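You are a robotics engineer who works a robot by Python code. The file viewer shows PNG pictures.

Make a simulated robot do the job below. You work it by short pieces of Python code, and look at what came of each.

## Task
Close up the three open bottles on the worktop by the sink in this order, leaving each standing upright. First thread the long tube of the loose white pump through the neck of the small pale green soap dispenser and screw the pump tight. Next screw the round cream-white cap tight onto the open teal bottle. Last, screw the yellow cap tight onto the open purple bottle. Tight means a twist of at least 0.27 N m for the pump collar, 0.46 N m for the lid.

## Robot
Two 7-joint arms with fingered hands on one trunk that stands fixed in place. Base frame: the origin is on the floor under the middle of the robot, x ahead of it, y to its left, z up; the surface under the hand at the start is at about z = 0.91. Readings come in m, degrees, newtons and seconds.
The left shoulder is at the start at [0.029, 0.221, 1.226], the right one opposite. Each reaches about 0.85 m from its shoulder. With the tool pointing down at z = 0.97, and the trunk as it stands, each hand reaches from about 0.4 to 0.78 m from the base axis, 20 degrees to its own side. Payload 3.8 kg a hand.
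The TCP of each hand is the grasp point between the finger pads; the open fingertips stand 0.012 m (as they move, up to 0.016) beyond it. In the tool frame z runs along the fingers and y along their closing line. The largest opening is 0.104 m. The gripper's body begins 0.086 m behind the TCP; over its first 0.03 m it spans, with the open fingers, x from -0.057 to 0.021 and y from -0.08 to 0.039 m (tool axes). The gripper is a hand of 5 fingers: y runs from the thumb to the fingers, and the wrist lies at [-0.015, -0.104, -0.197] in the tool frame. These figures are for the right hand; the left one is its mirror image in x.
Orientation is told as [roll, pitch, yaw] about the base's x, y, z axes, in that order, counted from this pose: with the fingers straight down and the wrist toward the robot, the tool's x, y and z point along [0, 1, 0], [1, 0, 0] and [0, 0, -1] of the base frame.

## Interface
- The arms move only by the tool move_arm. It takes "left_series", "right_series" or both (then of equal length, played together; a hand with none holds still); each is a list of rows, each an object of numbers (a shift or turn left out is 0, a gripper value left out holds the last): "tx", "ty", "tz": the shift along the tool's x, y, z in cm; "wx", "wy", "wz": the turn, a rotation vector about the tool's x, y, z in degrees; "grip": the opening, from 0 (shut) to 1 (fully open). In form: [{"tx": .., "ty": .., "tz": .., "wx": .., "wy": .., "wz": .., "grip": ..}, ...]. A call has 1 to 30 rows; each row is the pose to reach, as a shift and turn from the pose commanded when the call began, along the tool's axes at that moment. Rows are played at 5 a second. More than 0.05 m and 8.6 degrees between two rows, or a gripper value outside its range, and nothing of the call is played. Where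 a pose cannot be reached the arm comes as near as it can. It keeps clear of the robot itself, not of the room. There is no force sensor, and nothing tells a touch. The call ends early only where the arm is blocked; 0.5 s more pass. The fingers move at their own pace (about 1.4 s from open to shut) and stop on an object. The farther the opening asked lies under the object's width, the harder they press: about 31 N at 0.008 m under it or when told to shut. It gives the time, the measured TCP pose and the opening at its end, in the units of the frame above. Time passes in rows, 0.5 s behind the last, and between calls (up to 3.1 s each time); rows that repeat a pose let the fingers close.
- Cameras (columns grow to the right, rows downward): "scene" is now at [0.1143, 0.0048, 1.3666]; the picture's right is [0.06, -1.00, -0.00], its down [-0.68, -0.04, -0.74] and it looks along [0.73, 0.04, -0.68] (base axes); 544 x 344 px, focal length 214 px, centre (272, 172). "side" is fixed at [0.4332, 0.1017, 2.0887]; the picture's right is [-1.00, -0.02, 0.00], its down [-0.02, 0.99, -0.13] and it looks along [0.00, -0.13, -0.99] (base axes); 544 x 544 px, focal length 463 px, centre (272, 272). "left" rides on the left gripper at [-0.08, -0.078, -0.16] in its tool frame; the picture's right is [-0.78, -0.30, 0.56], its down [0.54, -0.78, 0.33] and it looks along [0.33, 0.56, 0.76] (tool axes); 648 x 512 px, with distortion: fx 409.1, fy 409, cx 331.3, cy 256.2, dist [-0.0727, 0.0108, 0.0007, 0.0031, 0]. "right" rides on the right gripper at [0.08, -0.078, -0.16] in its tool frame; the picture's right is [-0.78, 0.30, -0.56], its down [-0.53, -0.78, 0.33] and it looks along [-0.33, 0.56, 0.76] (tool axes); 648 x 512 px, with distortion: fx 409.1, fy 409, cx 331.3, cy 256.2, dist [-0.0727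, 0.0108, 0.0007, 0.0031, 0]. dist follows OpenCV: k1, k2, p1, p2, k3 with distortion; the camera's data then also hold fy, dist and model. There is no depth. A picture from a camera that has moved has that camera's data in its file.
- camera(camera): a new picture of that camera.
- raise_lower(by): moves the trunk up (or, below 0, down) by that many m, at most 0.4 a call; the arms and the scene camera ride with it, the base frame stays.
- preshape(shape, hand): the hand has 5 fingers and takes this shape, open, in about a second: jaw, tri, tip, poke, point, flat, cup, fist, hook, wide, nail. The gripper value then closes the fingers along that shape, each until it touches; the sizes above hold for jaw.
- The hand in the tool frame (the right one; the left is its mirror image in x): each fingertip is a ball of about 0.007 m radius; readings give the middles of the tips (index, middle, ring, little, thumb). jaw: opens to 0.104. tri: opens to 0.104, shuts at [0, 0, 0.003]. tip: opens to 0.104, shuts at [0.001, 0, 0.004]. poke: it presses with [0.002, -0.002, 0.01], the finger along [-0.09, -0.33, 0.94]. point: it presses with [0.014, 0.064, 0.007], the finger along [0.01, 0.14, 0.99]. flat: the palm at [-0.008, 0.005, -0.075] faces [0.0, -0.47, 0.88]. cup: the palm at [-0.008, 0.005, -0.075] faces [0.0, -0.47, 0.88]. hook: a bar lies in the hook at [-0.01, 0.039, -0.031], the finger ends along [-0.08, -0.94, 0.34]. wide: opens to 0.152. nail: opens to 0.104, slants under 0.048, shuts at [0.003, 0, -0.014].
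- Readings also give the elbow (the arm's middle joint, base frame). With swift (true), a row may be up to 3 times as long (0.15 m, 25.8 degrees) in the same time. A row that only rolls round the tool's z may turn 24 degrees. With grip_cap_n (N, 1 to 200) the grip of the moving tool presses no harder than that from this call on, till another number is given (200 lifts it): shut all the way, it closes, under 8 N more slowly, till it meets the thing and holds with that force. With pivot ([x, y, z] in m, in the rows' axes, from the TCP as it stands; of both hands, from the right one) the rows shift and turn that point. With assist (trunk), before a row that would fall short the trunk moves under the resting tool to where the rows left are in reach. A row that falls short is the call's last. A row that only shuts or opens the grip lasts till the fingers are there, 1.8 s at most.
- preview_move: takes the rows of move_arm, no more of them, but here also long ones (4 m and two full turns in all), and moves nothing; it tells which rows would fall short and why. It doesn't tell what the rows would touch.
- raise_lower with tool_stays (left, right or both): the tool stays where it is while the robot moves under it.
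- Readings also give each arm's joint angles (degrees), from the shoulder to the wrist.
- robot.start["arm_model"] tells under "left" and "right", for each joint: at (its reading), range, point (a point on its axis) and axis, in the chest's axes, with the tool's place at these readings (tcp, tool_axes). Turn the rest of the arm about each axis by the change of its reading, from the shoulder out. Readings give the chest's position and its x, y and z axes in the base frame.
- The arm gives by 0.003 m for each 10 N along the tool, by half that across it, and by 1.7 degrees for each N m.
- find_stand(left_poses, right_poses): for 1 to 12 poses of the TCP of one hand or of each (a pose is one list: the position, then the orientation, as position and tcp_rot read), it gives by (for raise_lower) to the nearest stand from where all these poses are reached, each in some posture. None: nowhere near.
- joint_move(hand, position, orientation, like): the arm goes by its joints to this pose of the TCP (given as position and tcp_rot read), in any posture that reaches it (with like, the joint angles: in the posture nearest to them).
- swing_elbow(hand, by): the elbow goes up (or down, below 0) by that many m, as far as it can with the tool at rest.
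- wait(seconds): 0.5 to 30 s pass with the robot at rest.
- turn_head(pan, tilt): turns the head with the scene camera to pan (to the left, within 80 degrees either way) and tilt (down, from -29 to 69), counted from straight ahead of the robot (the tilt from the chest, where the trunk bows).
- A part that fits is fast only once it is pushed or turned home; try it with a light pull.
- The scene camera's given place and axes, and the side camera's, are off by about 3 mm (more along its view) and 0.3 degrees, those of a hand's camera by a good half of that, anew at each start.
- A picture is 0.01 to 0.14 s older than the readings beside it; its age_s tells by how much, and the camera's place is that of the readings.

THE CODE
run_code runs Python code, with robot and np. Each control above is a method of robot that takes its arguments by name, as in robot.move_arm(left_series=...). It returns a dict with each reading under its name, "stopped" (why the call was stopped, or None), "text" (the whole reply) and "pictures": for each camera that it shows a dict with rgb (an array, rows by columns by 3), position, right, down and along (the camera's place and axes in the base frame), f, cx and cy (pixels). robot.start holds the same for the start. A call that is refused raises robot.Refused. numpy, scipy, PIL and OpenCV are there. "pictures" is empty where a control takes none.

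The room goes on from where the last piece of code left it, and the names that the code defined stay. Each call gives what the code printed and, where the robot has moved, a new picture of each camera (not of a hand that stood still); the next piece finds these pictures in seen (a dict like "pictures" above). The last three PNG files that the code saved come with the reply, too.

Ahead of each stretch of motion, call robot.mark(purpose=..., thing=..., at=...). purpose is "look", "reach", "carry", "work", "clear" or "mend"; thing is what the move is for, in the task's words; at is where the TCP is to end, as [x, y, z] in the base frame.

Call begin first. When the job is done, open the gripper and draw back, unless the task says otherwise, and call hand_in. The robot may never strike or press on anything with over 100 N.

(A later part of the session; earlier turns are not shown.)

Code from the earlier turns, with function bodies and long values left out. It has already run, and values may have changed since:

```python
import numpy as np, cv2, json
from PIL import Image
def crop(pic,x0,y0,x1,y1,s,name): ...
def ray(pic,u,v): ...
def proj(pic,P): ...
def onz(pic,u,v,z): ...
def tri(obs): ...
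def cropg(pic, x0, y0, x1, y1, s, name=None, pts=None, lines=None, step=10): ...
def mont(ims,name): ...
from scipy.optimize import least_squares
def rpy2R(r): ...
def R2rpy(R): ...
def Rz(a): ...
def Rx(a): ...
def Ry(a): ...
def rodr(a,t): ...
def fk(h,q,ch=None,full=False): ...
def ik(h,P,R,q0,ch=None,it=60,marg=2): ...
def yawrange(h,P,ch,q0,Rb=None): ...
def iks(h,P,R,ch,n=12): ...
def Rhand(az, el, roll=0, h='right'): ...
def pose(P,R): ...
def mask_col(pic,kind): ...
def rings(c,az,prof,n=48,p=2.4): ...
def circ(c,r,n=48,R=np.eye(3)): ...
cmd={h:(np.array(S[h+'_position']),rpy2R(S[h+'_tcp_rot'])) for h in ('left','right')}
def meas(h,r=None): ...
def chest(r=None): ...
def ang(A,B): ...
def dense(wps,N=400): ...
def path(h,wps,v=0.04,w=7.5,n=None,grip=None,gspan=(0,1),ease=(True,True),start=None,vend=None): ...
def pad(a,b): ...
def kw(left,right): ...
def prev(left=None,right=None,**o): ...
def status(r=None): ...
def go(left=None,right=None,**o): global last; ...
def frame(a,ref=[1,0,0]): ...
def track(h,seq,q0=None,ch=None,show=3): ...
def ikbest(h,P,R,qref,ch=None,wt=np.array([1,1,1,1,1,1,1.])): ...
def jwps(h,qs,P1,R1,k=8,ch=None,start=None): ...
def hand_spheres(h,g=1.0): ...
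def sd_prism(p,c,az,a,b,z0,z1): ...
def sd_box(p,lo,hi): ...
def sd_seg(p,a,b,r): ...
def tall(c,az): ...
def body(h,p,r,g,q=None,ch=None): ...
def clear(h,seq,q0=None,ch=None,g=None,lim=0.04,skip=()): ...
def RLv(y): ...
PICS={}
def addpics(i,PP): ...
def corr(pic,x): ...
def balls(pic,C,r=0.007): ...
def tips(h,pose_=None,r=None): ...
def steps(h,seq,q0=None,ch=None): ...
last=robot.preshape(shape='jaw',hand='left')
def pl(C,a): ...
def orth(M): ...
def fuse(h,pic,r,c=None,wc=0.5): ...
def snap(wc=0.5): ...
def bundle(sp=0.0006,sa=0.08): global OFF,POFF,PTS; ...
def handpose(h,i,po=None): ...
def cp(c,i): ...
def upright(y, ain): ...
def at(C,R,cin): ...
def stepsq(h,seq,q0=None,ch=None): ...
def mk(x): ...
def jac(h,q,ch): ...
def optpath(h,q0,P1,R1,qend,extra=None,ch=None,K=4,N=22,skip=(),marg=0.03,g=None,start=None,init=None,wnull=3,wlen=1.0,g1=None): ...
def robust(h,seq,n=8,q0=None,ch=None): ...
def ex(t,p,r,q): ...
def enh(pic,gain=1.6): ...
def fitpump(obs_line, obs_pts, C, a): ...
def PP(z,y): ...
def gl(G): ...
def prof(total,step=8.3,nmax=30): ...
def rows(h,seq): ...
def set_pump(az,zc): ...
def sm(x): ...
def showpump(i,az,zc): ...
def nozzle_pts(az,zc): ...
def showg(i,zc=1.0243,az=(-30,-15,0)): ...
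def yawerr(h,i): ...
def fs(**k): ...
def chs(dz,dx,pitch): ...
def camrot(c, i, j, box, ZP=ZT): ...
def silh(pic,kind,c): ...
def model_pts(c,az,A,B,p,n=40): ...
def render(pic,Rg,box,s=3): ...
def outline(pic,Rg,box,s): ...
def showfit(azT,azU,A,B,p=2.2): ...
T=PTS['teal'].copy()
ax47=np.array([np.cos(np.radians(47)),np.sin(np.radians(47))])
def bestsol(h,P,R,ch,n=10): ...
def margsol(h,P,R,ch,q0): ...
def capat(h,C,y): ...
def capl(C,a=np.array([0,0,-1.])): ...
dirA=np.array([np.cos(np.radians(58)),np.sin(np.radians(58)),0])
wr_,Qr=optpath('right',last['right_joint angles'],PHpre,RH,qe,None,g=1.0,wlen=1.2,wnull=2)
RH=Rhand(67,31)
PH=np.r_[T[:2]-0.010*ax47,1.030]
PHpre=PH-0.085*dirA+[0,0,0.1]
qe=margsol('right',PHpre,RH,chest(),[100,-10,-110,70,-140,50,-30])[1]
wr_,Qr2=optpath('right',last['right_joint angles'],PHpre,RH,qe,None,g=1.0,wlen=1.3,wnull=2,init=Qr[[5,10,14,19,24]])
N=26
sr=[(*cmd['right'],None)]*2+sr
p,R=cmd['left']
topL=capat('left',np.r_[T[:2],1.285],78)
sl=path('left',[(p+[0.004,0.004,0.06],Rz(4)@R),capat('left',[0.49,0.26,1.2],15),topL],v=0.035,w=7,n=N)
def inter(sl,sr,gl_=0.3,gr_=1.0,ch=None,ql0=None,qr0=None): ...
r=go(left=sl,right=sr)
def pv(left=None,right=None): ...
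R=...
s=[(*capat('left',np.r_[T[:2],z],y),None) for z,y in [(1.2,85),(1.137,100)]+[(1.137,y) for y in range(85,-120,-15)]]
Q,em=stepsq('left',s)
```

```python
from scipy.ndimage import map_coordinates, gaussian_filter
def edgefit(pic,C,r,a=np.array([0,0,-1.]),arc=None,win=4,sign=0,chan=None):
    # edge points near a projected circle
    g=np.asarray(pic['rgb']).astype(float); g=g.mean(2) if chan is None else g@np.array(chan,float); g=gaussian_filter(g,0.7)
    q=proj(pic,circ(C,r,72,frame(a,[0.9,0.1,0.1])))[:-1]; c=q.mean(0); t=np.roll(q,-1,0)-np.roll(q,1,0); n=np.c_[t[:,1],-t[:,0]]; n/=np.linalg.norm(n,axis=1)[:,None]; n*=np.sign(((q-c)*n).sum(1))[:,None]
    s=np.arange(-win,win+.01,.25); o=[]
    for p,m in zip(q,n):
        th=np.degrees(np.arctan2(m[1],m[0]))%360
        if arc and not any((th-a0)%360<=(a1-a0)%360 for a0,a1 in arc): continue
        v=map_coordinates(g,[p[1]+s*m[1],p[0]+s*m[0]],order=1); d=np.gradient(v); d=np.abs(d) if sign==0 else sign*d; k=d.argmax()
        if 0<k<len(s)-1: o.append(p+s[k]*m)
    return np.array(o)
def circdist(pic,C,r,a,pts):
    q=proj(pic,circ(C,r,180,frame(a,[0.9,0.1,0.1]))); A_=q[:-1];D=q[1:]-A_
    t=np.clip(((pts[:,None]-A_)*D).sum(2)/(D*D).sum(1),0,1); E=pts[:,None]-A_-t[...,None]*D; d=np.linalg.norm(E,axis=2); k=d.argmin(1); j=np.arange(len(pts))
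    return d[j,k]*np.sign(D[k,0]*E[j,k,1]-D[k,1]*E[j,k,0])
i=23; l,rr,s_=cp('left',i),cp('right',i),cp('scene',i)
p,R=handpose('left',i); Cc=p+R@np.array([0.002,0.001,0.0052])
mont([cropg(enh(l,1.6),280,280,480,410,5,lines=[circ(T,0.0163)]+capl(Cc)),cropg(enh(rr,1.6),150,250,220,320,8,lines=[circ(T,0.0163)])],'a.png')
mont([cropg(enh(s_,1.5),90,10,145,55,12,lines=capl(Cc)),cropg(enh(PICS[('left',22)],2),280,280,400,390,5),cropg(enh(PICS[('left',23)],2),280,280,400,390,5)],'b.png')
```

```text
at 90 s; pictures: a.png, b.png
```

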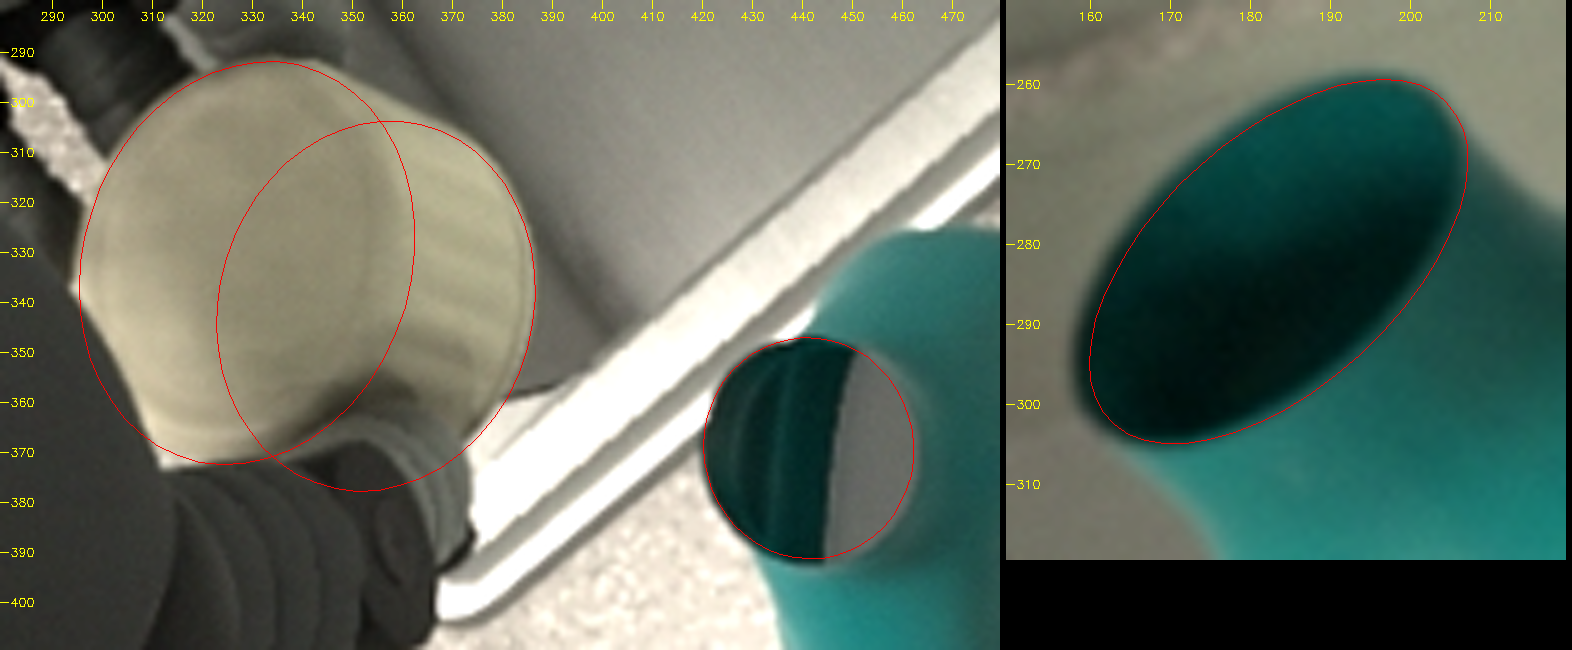

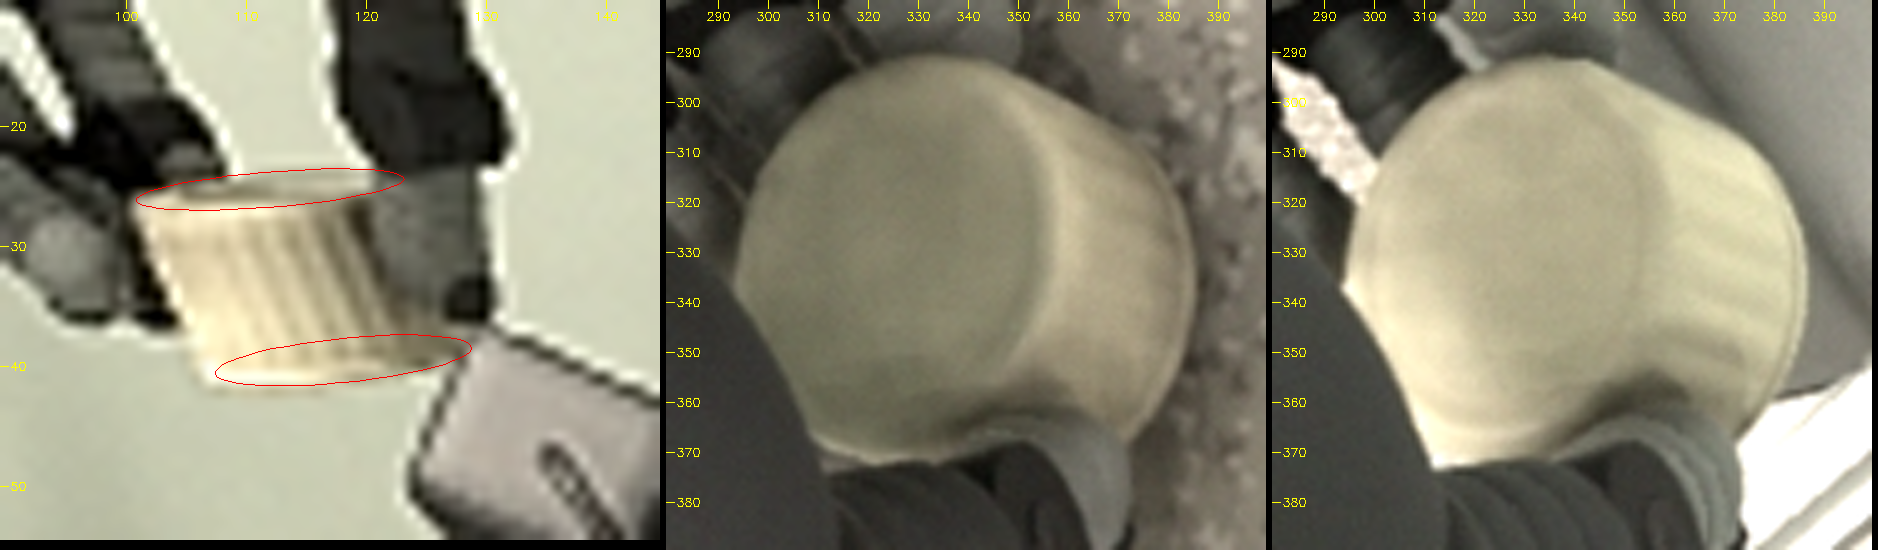

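```python
import inspect
Image.fromarray(np.asarray(cp('right',23)['rgb']).astype(np.uint8)).save('r.png')
Image.fromarray(np.asarray(cp('left',23)['rgb']).astype(np.uint8)).save('l.png')
Image.fromarray(cv2.resize(np.asarray(cp('scene',23)['rgb']).astype(np.uint8),None,fx=2,fy=2)).save('s.png')
```

```text
at 90 s; pictures: r.png, l.png, s.png
```

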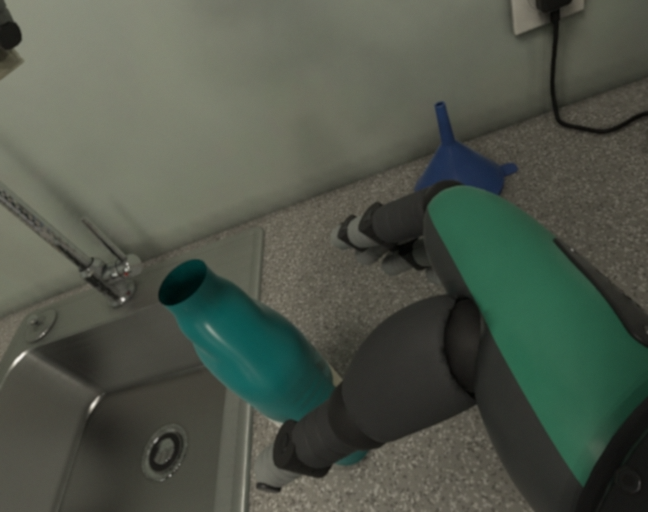

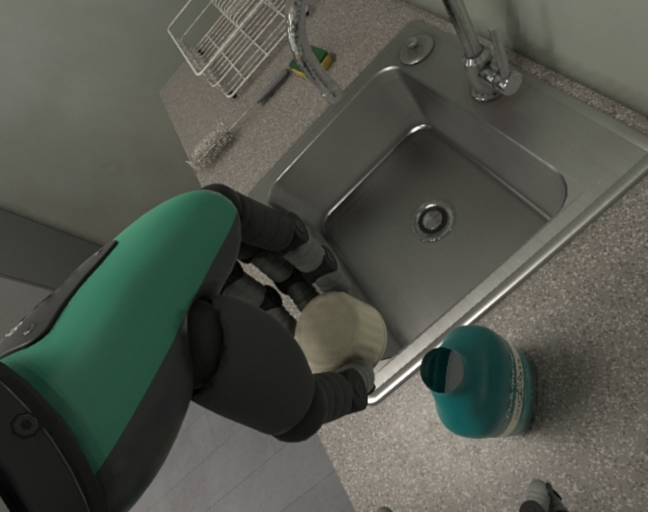

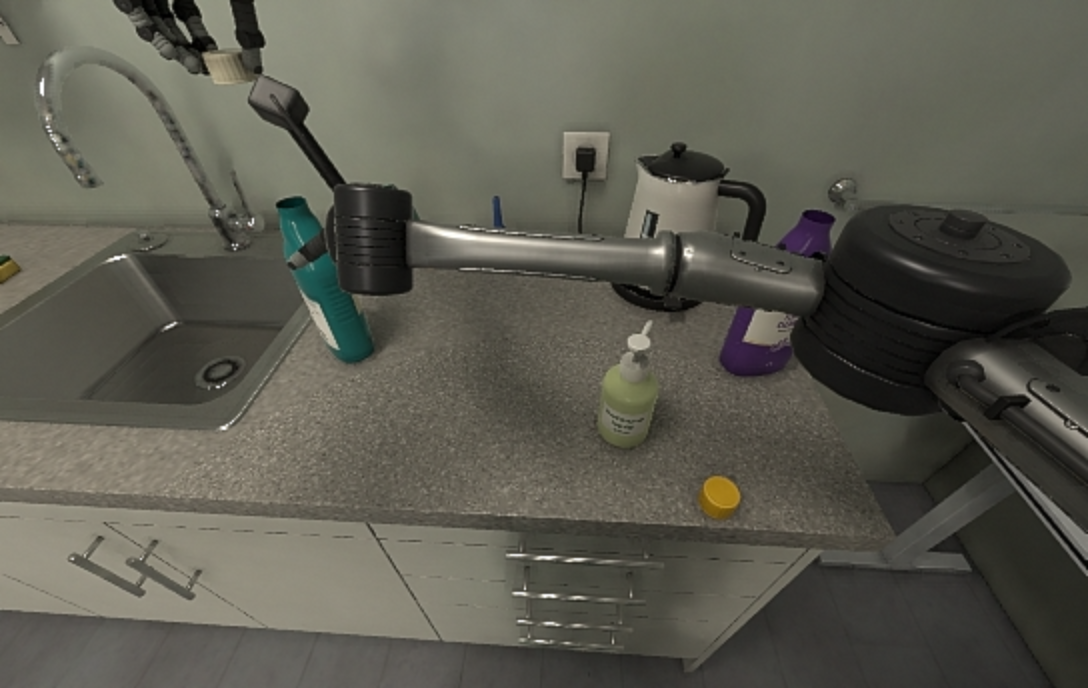

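```python
RHt=Rhand(66.5,28); PHt=np.r_[T[:2]-0.008*np.array(ax47[:2]),1.04]
print(ax47,dirA,PHt)
mid=PHt-0.06*np.r_[dirA[:2],0]+[0,0,0.02]
sr=path('right',[(mid,RHt),(PHt,RHt)],v=0.02,w=3)
sl=path('left',[capat('left',[T[0],T[1],1.19],92)],n=len(sr))
print(len(sr)); 
clear('right',sr,g=1.0); clear('left',sl,g=0.27)
inter(sl,sr,0.27,1.0)
robust('right',sr); robust('left',sl)
print(pv(sl,sr))
# tips relative to bottle at hold
tp=tips('right',(PHt,RHt)); a=np.array([np.cos(np.radians(47)),np.sin(np.radians(47))]); b=np.array([-a[1],a[0]])
for t in tp: print(((t[:2]-T[:2])@a).round(4),((t[:2]-T[:2])@b).round(4),t[2].round(3))
```

```text
[0.682  0.7314] [0.5299 0.848  0.    ] [0.5819 0.334  1.04  ]
10
right clearances {'teal': (0.008, 9, 'thumb')} q end [  84.  -21. -100.   50. -162.   46.  -25.]
left clearances {'teal': (0.032, 9, 'tip')} q end [ 119.   31. -107.   58.   74. -113.  107.]
hand to hand (0.088, 0, 'forearm', 'cam') steps 3.0 8.0 err 0.0002 0.0001 [ 117.   31. -103.   58.   71. -114.  107.] [  84.  -21.  -99.   50. -162.   46.  -25.]
perturbed (max step, j5 end) [(7, -162), (7, -162), (7, -162), (7, -162), (7, -162), (7, -162), (7, -162), (7, -162)]
perturbed (max step, j5 end) [(2, 71), (2, 71), (2, 71), (2, 71), (2, 70), (2, 71), (2, 71), (2, 71)]
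['every row is in reach']
0.016 -0.0521 1.044
0.0105 -0.0552 1.028
0.0001 -0.0608 1.016
-0.024 -0.0663 1.011
-0.0261 0.0565 1.039
at 90 s; pictures: scene, side
```

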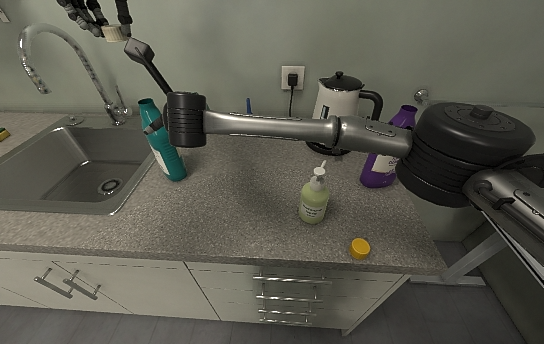

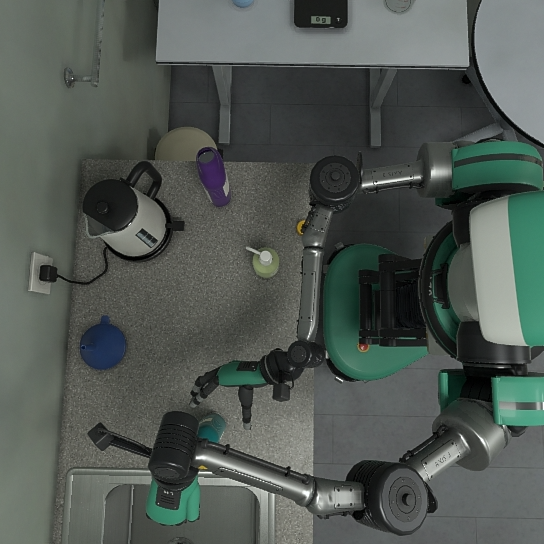

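```python
robot.mark(purpose='reach',thing='teal bottle',at=PHt.round(3).tolist())
go(left=sl,right=sr)
i=snap()
a_=cropg(enh(cp('right',i),1.3),60,120,480,512,2,lines=[circ(T,0.0163)],step=50)
b_=cropg(enh(cp('left',i),1.3),200,200,600,512,2,lines=[circ(T,0.0163)],step=50)
mont([a_,b_],'a.png')
```

```text
t 93.1 stopped None chest [-0.0103, 0.0001, 1.2299] [0.9978, 0.0, -0.0656]
left [0.5897 0.3396 1.1943] [0.1, 0.3, 92.0] open 0.0328 err mm [0.8 0.5 0.3] deg [-0.3   0.09 -0.  ] q [119.2, 30.5, -107.5, 56.9, 74.9, -112.7, 106.7] elbow [0.2727, 0.3437, 1.3342]
right [0.5813 0.3347 1.04  ] [62.2, 0.2, -23.3] open 0.1008 err mm [-0.6  0.7  0. ] deg [0.26 0.1  0.2 ] q [84.4, -20.8, -99.4, 50.5, -162.2, 45.6, -24.8] elbow [0.2866, -0.0909, 1.1797]
left joints allow a turn about the tool's z of: [170.0, -20.0]
right joints allow a turn about the tool's z of: [10.0, -10.0]
snap 24 {'left': array([ 0.4,  0.6, -0.2]), 'right': array([-0.3,  0.3,  0.1])}
at 93 s; pictures: scene, right, left, side, a.png
```

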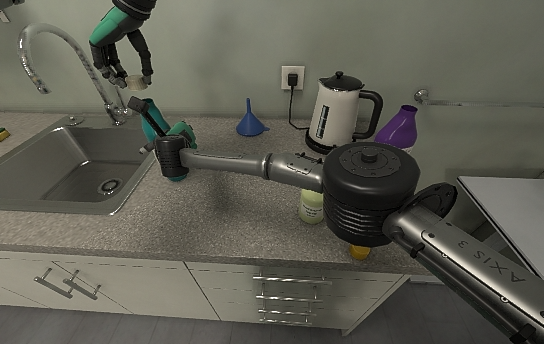

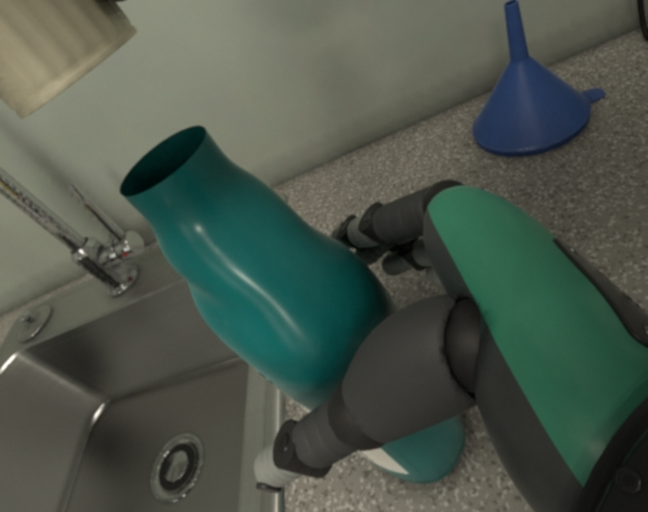

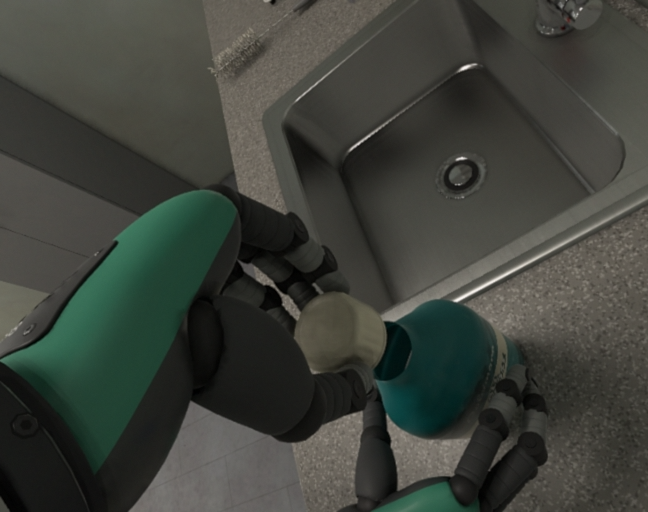

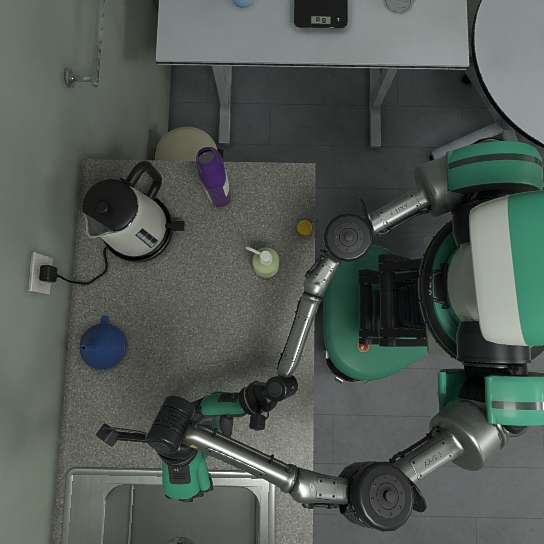

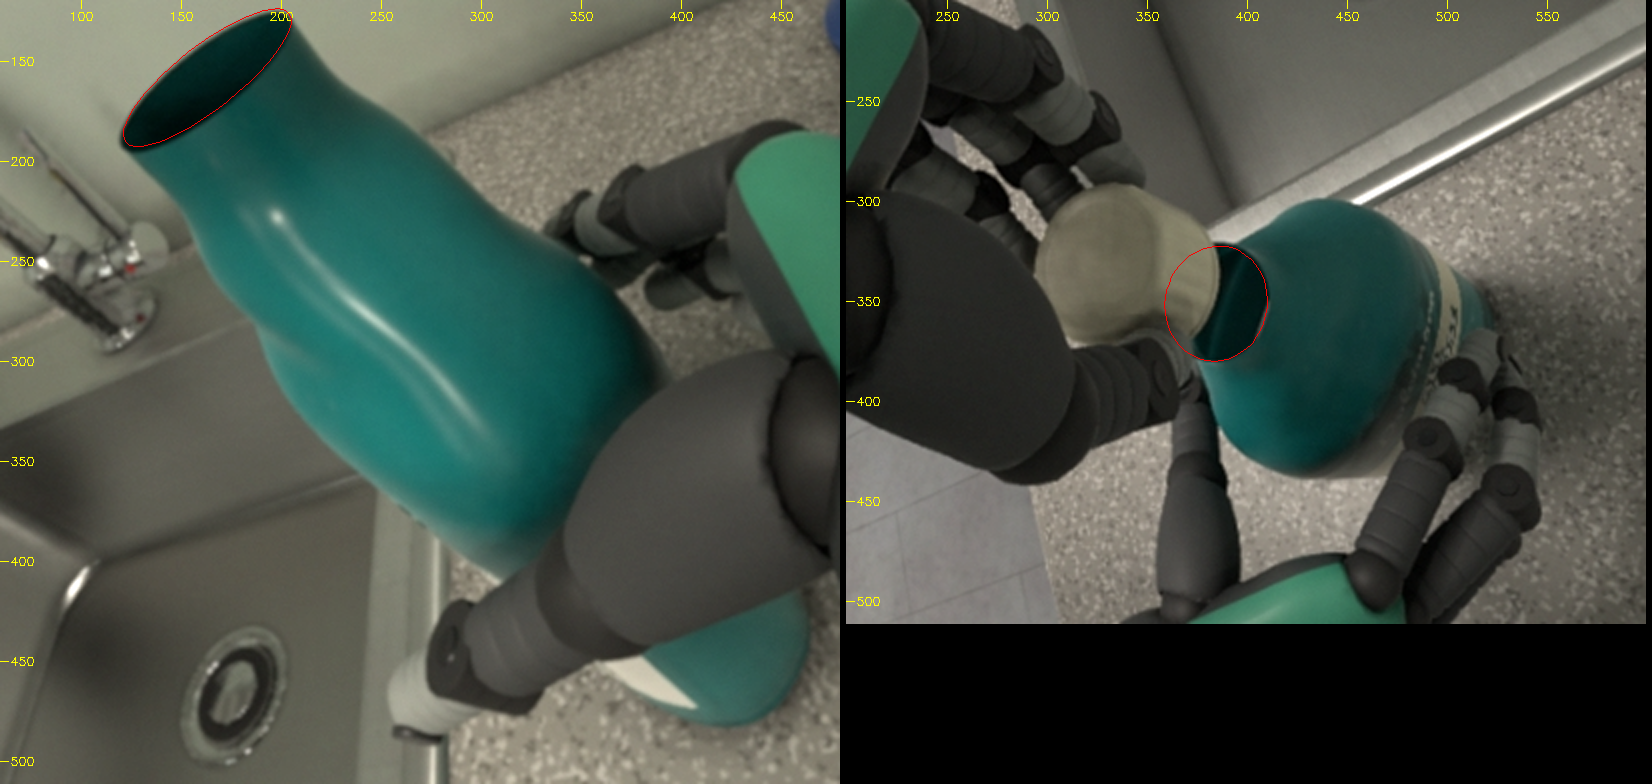

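```python
robot.mark(purpose='reach',thing='teal bottle',at=PHt.round(3).tolist())
P,R=cmd['right']
go(right=[(P,R,g) for g in (0.88,0.78,0.69,0.61,0.53,0.46,0.40)])
print(last['right_fingertips'])
i=snap()
a_=cropg(enh(cp('right',i),1.3),60,60,480,512,2,lines=[circ(T,0.0163)],step=50)
b_=cropg(enh(cp('left',i),1.3),200,200,600,512,2,lines=[circ(T,0.0163)],step=50)
mont([a_,b_],'a.png')
```

```text
t 98.0 stopped None chest [-0.0097, 0.0006, 1.2307] [0.9978, 0.0, -0.066]
left [0.5902 0.3396 1.1941] [0.1, 0.3, 92.0] open 0.0329 err mm [1.3 0.5 0.1] deg [-0.3   0.09 -0.  ] q [119.2, 30.5, -107.5, 57.0, 74.9, -112.7, 106.7] elbow [0.2727, 0.3437, 1.3342]
right [0.5798 0.334  1.0412] [62.1, -0.1, -23.5] open 0.052 err mm [-2.1  0.   1.2] deg [ 0.05 -0.13  0.  ] q [84.4, -20.8, -99.5, 51.0, -162.4, 46.1, -24.7] elbow [0.2874, -0.0905, 1.1812]
right joints allow a turn about the tool's z of: [10.0, -10.0]
[[0.0058, 0.0396, 0.0043], [-0.0111, 0.0384, 0.0046], [-0.0274, 0.0334, -0.0006], [-0.0438, 0.0329, -0.0121], [-0.0005, -0.0333, 0.0027]]
snap 25 {'left': array([ 0.7,  0.6, -0.3]), 'right': array([-1.1,  0.2,  0.6])}
at 98 s; pictures: scene, right, side, a.png
```

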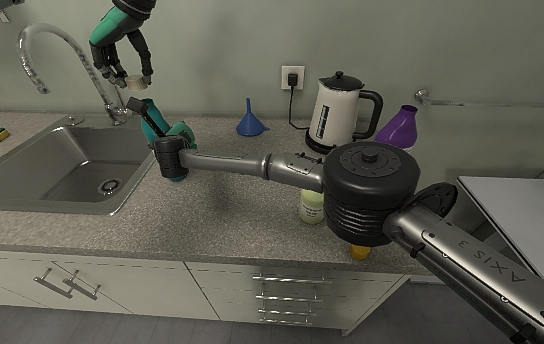

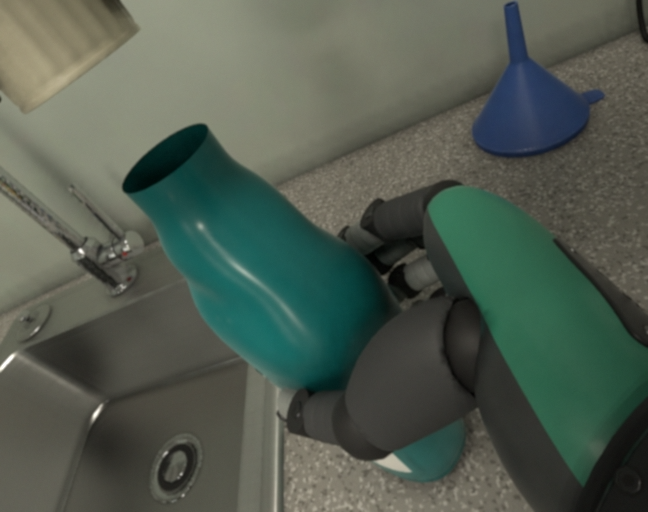

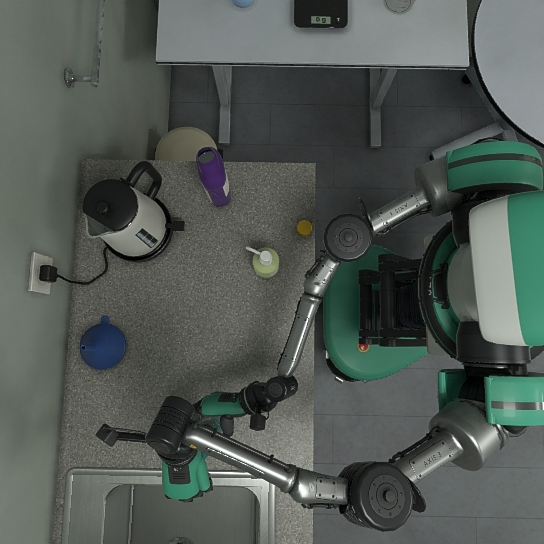

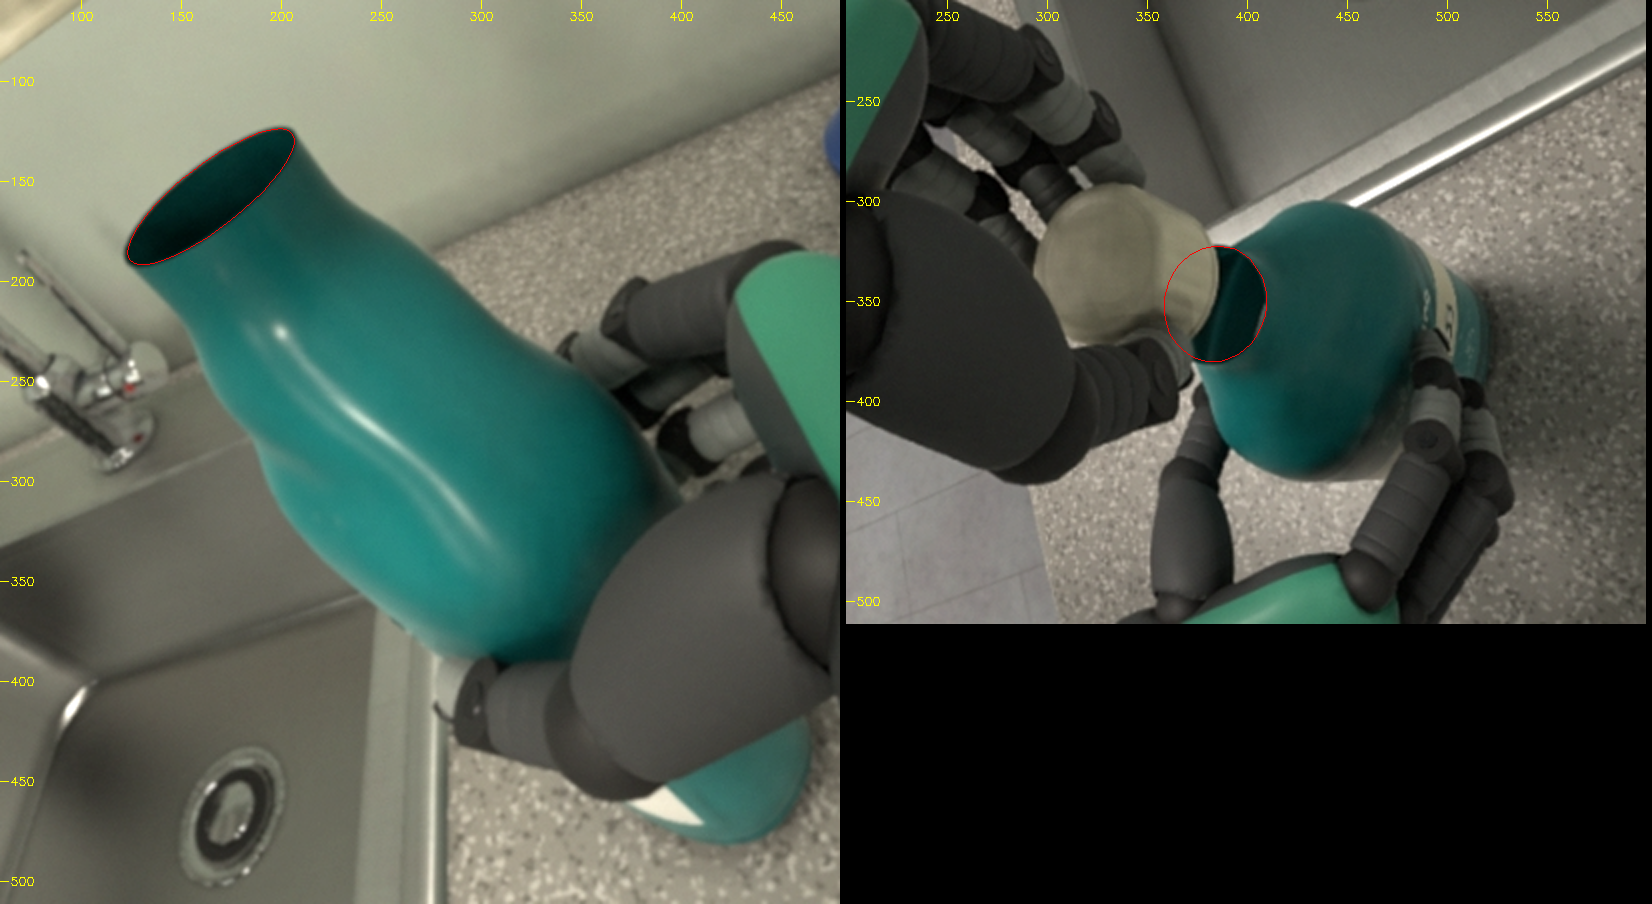

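```python
pr,pl_=cp('right',25),cp('left',25)
dn=np.array([0,0,-1.])
e_r=edgefit(pr,T,0.0163,win=3)
e_l=edgefit(pl_,T,0.0163,win=3,arc=[(280,100)])
s=least_squares(lambda x:np.r_[circdist(pr,x[:3],x[3],dn,e_r),circdist(pl_,x[:3],x[3],dn,e_l)],np.r_[T,0.0163],x_scale=1e-3,loss='soft_l1',f_scale=0.5)
print(s.x, np.sqrt(np.mean(s.fun**2)))
T2=s.x[:3]
Pl,Rl=handpose('left',25)
Cc=Pl+Rl@np.array([0.002,0.001,0.0052]); print('cap centre',Cc, 'axis',Rl[:,2])
a_=cropg(enh(pr,1.3),0,0,240,210,4,lines=[circ(T2,s.x[3])]+capl(Cc,Rl[:,2]),step=20)
b_=cropg(enh(pl_,1.5),280,270,440,400,6,lines=[circ(T2,s.x[3])]+capl(Cc,Rl[:,2]),step=20)
mont([a_,b_],'a.png')
```

```text
[0.5868 0.3396 1.144  0.0166] 0.5703555784207738
cap centre [0.5875 0.3405 1.1885] axis [-0.0019 -0.0029 -1.    ]
at 98 s; pictures: a.png
```

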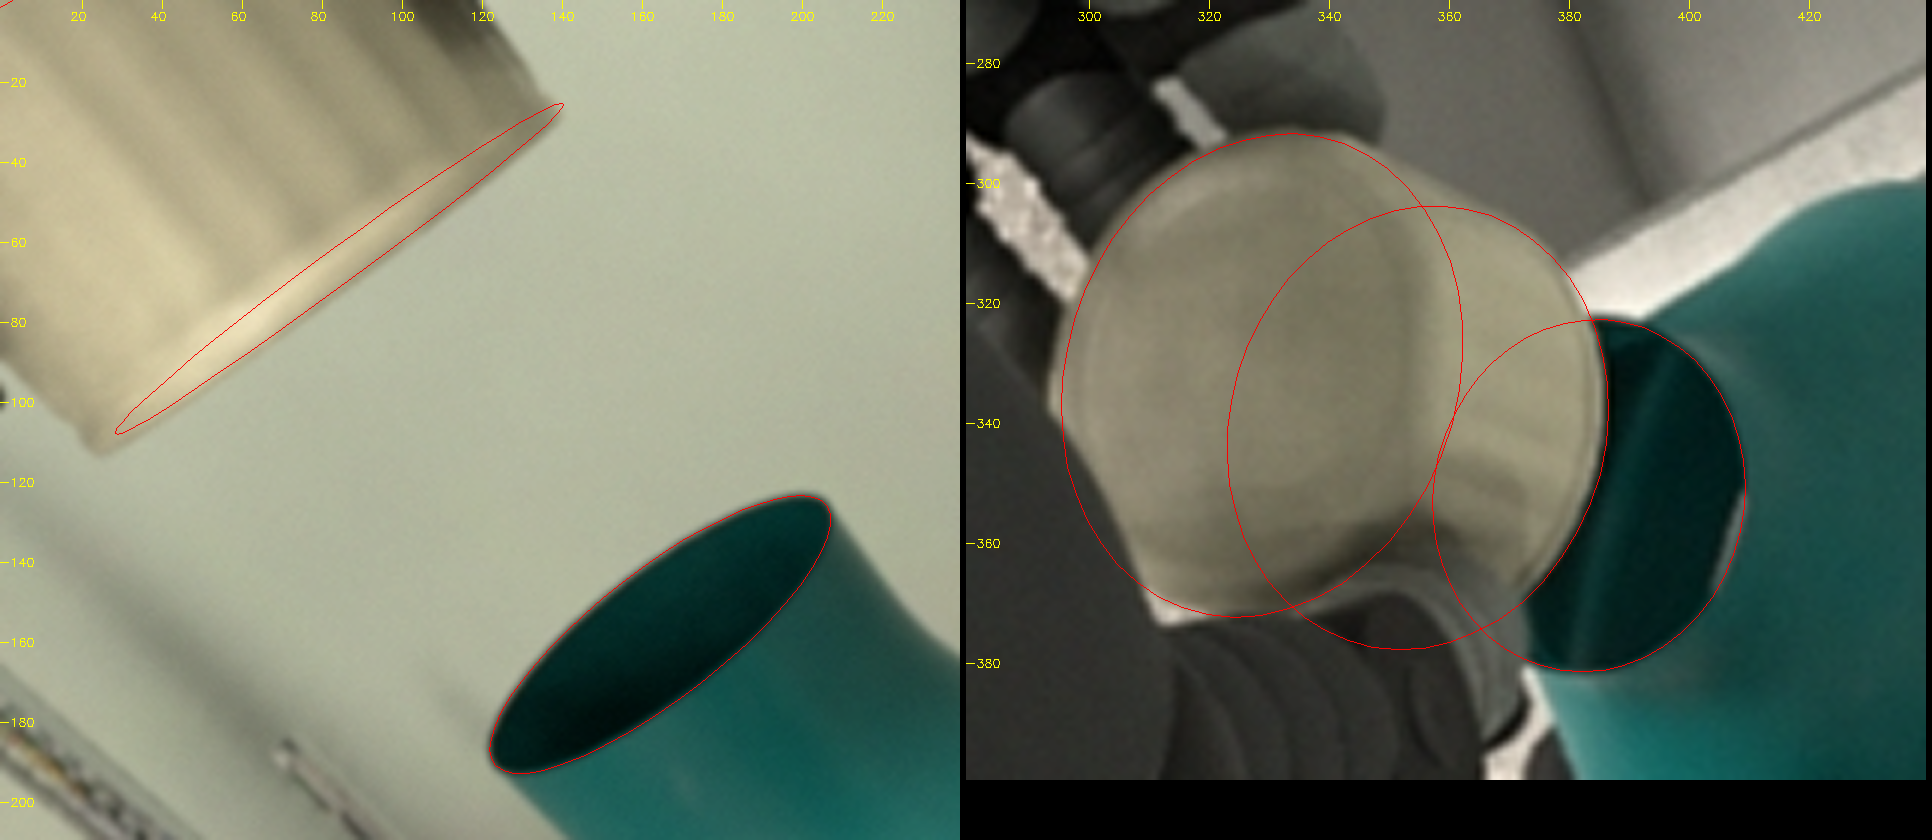

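```python
CT=np.array([0.5866,0.3390])
tgt=capat('left',[CT[0],CT[1],1.144],92)
sl=path('left',[capat('left',[CT[0],CT[1],1.17],92),tgt],v=0.009)
print(len(sl))
robot.mark(purpose='carry',thing='cream-white cap',at=tgt[0].round(3).tolist())
go(left=sl)
i=snap()
def capview(i,h='left',o='right',M=None,cin=np.array([0.002,0.001,0.0052])):
    M=T2 if M is None else M
    Pl,Rl=handpose(h,i); Cc=Pl+Rl@cin; print('cap centre by hand',Cc.round(4))
    a_=cropg(enh(cp(o,i),1.3),40,30,300,280,3,lines=[circ(M,0.0166)]+capl(Cc,Rl[:,2]),step=20)
    b_=cropg(enh(cp(h,i),1.5),270,260,440,410,5,lines=capl(Cc,Rl[:,2]),step=20)
    mont([a_,b_],'a.png')
capview(i)
```

```text
8
t 99.9 stopped None chest [-0.0133, -0.0012, 1.2329] [0.9981, 0.0001, -0.0615]
left [0.5871 0.3385 1.163 ] [-0.9, 0.6, 92.0] open 0.0347 err mm [-1.   0.2 15. ] deg [-0.57 -0.92  0.  ] q [116.7, 33.2, -107.8, 62.0, 75.1, -110.2, 111.3] elbow [0.2694, 0.3565, 1.3247]
right [0.5788 0.3332 1.0402] [62.2, -0.1, -23.4] open 0.0522 err mm [-3.1 -0.8  0.2] deg [ 0.14 -0.17  0.1 ] q [83.9, -21.3, -99.7, 49.7, -162.5, 45.3, -24.6] elbow [0.2863, -0.0854, 1.1802]
left joints allow a turn about the tool's z of: [170.0, -30.0]
snap 26 {'left': array([-0.8,  0.1,  7.2]), 'right': array([-1.7, -0.1,  0.4])}
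cap centre by hand [0.5854 0.3392 1.1499]
at 100 s; pictures: scene, left, side, a.png
```

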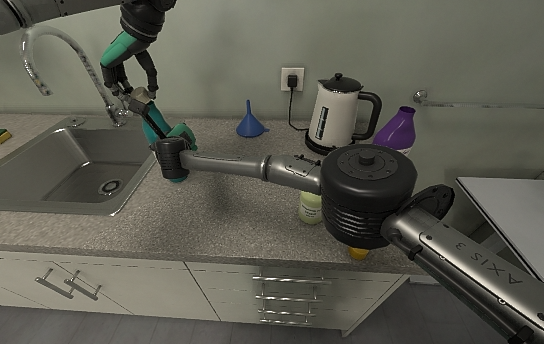

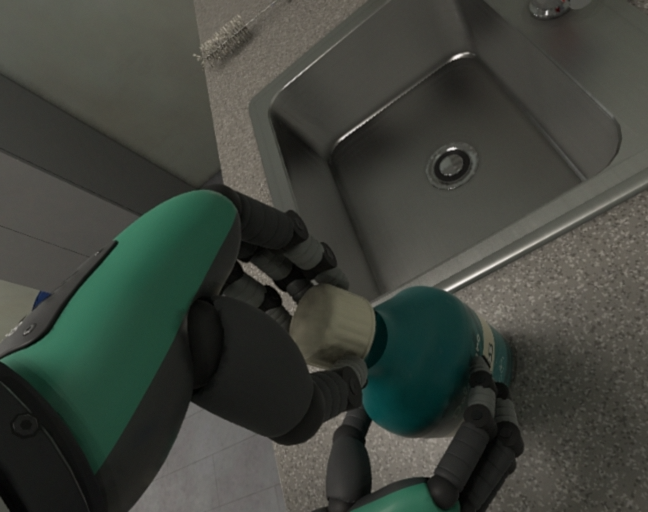

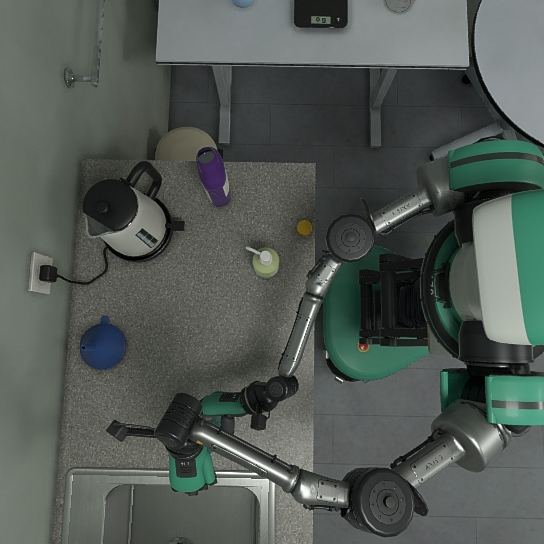

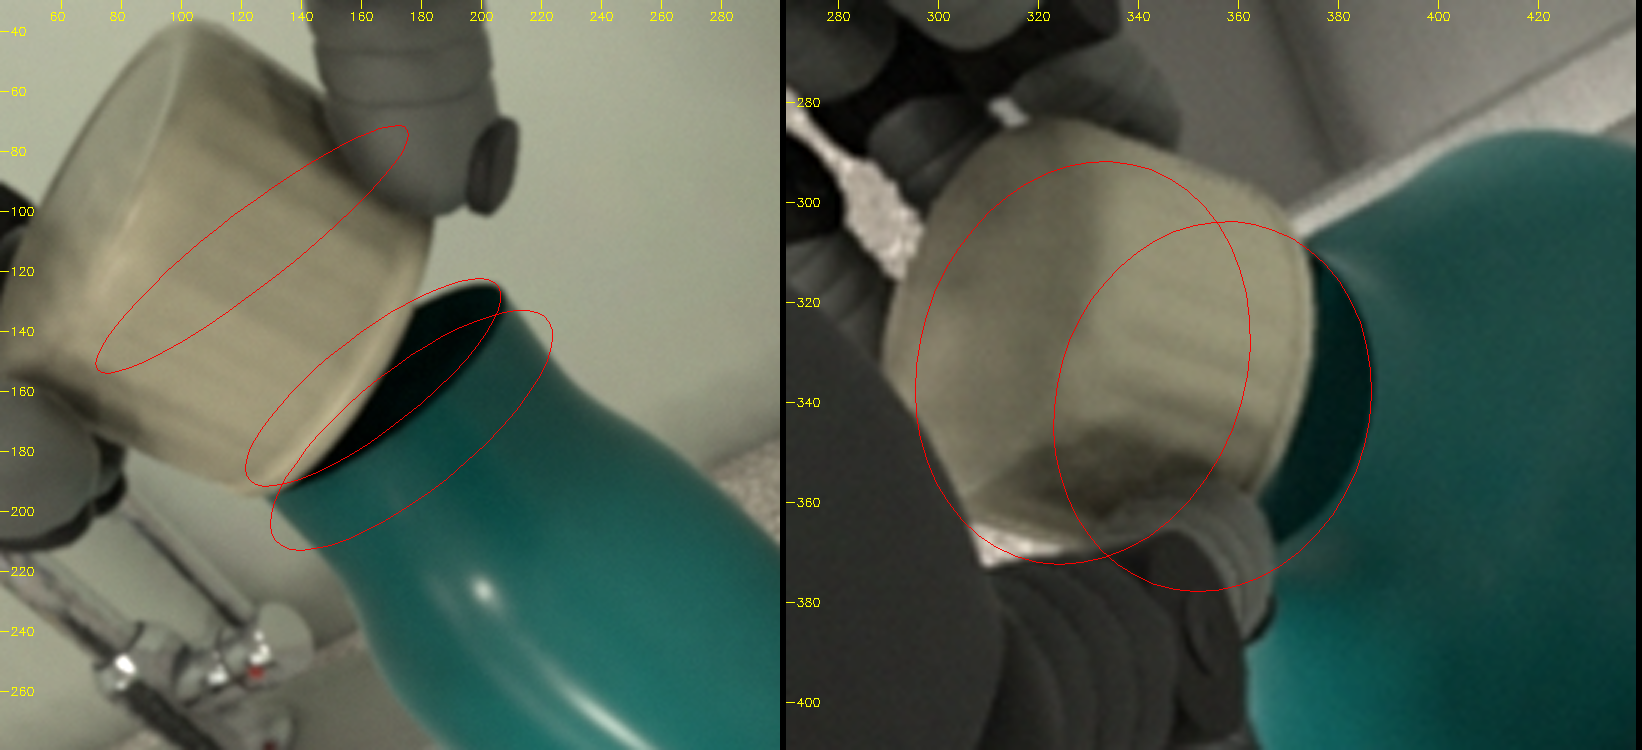

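```python
print(last['text'])
Image.fromarray(cv2.resize(np.asarray(enh(cp('right',26),1.4)['rgb']).astype(np.uint8),None,fx=2,fy=2,interpolation=cv2.INTER_CUBIC)).save('r.png')
mont([cropg(enh(cp('scene',26),1.4),80,20,200,150,7,step=20),cropg(enh(cp('side',26),1.4),100,380,260,520,6,step=20)],'s.png')
cropg(enh(cp('left',26),1.8),180,170,540,512,3,'l.png',step=20);
```

```text
time: 99.9
left_position: [0.5871, 0.3385, 1.163]
left_tcp_rot: [-0.9, 0.6, 92.0]
left_opening: 0.0347
left_shape: jaw
left_fingertips: [[-0.007, 0.0259, 0.004], [0.0117, 0.0281, 0.0052], [0.0283, 0.0187, 0.0006], [0.0435, 0.021, -0.0114], [0.0018, -0.0188, 0.0007]]
left_joint angles: [116.7, 33.2, -107.8, 62.0, 75.1, -110.2, 111.3]
left_elbow: [0.2694, 0.3565, 1.3247]
right_position: [0.5788, 0.3332, 1.0402]
right_tcp_rot: [62.2, -0.1, -23.4]
right_opening: 0.0522
right_shape: jaw
right_fingertips: [[0.0056, 0.0393, 0.004], [-0.0111, 0.0384, 0.0046], [-0.0268, 0.0339, 0.0002], [-0.0438, 0.0329, -0.0121], [-0.0005, -0.0333, 0.0027]]
right_joint angles: [83.9, -21.3, -99.7, 49.7, -162.5, 45.3, -24.6]
right_elbow: [0.2863, -0.0854, 1.1802]
left joints allow a turn about the tool's z of: [170.0, -30.0]
trunk travel left (down, up): [-0.301, 0.155]
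chest position: [-0.0133, -0.0012, 1.2329]
chest axes: [[0.9981, 0.0001, -0.0615], [0.0, 1.0, 0.0009], [0.0615, -0.0009, 0.9981]]
head pan, tilt: [3.2, 38.9]
at 100 s; pictures: r.png, s.png, l.png
```

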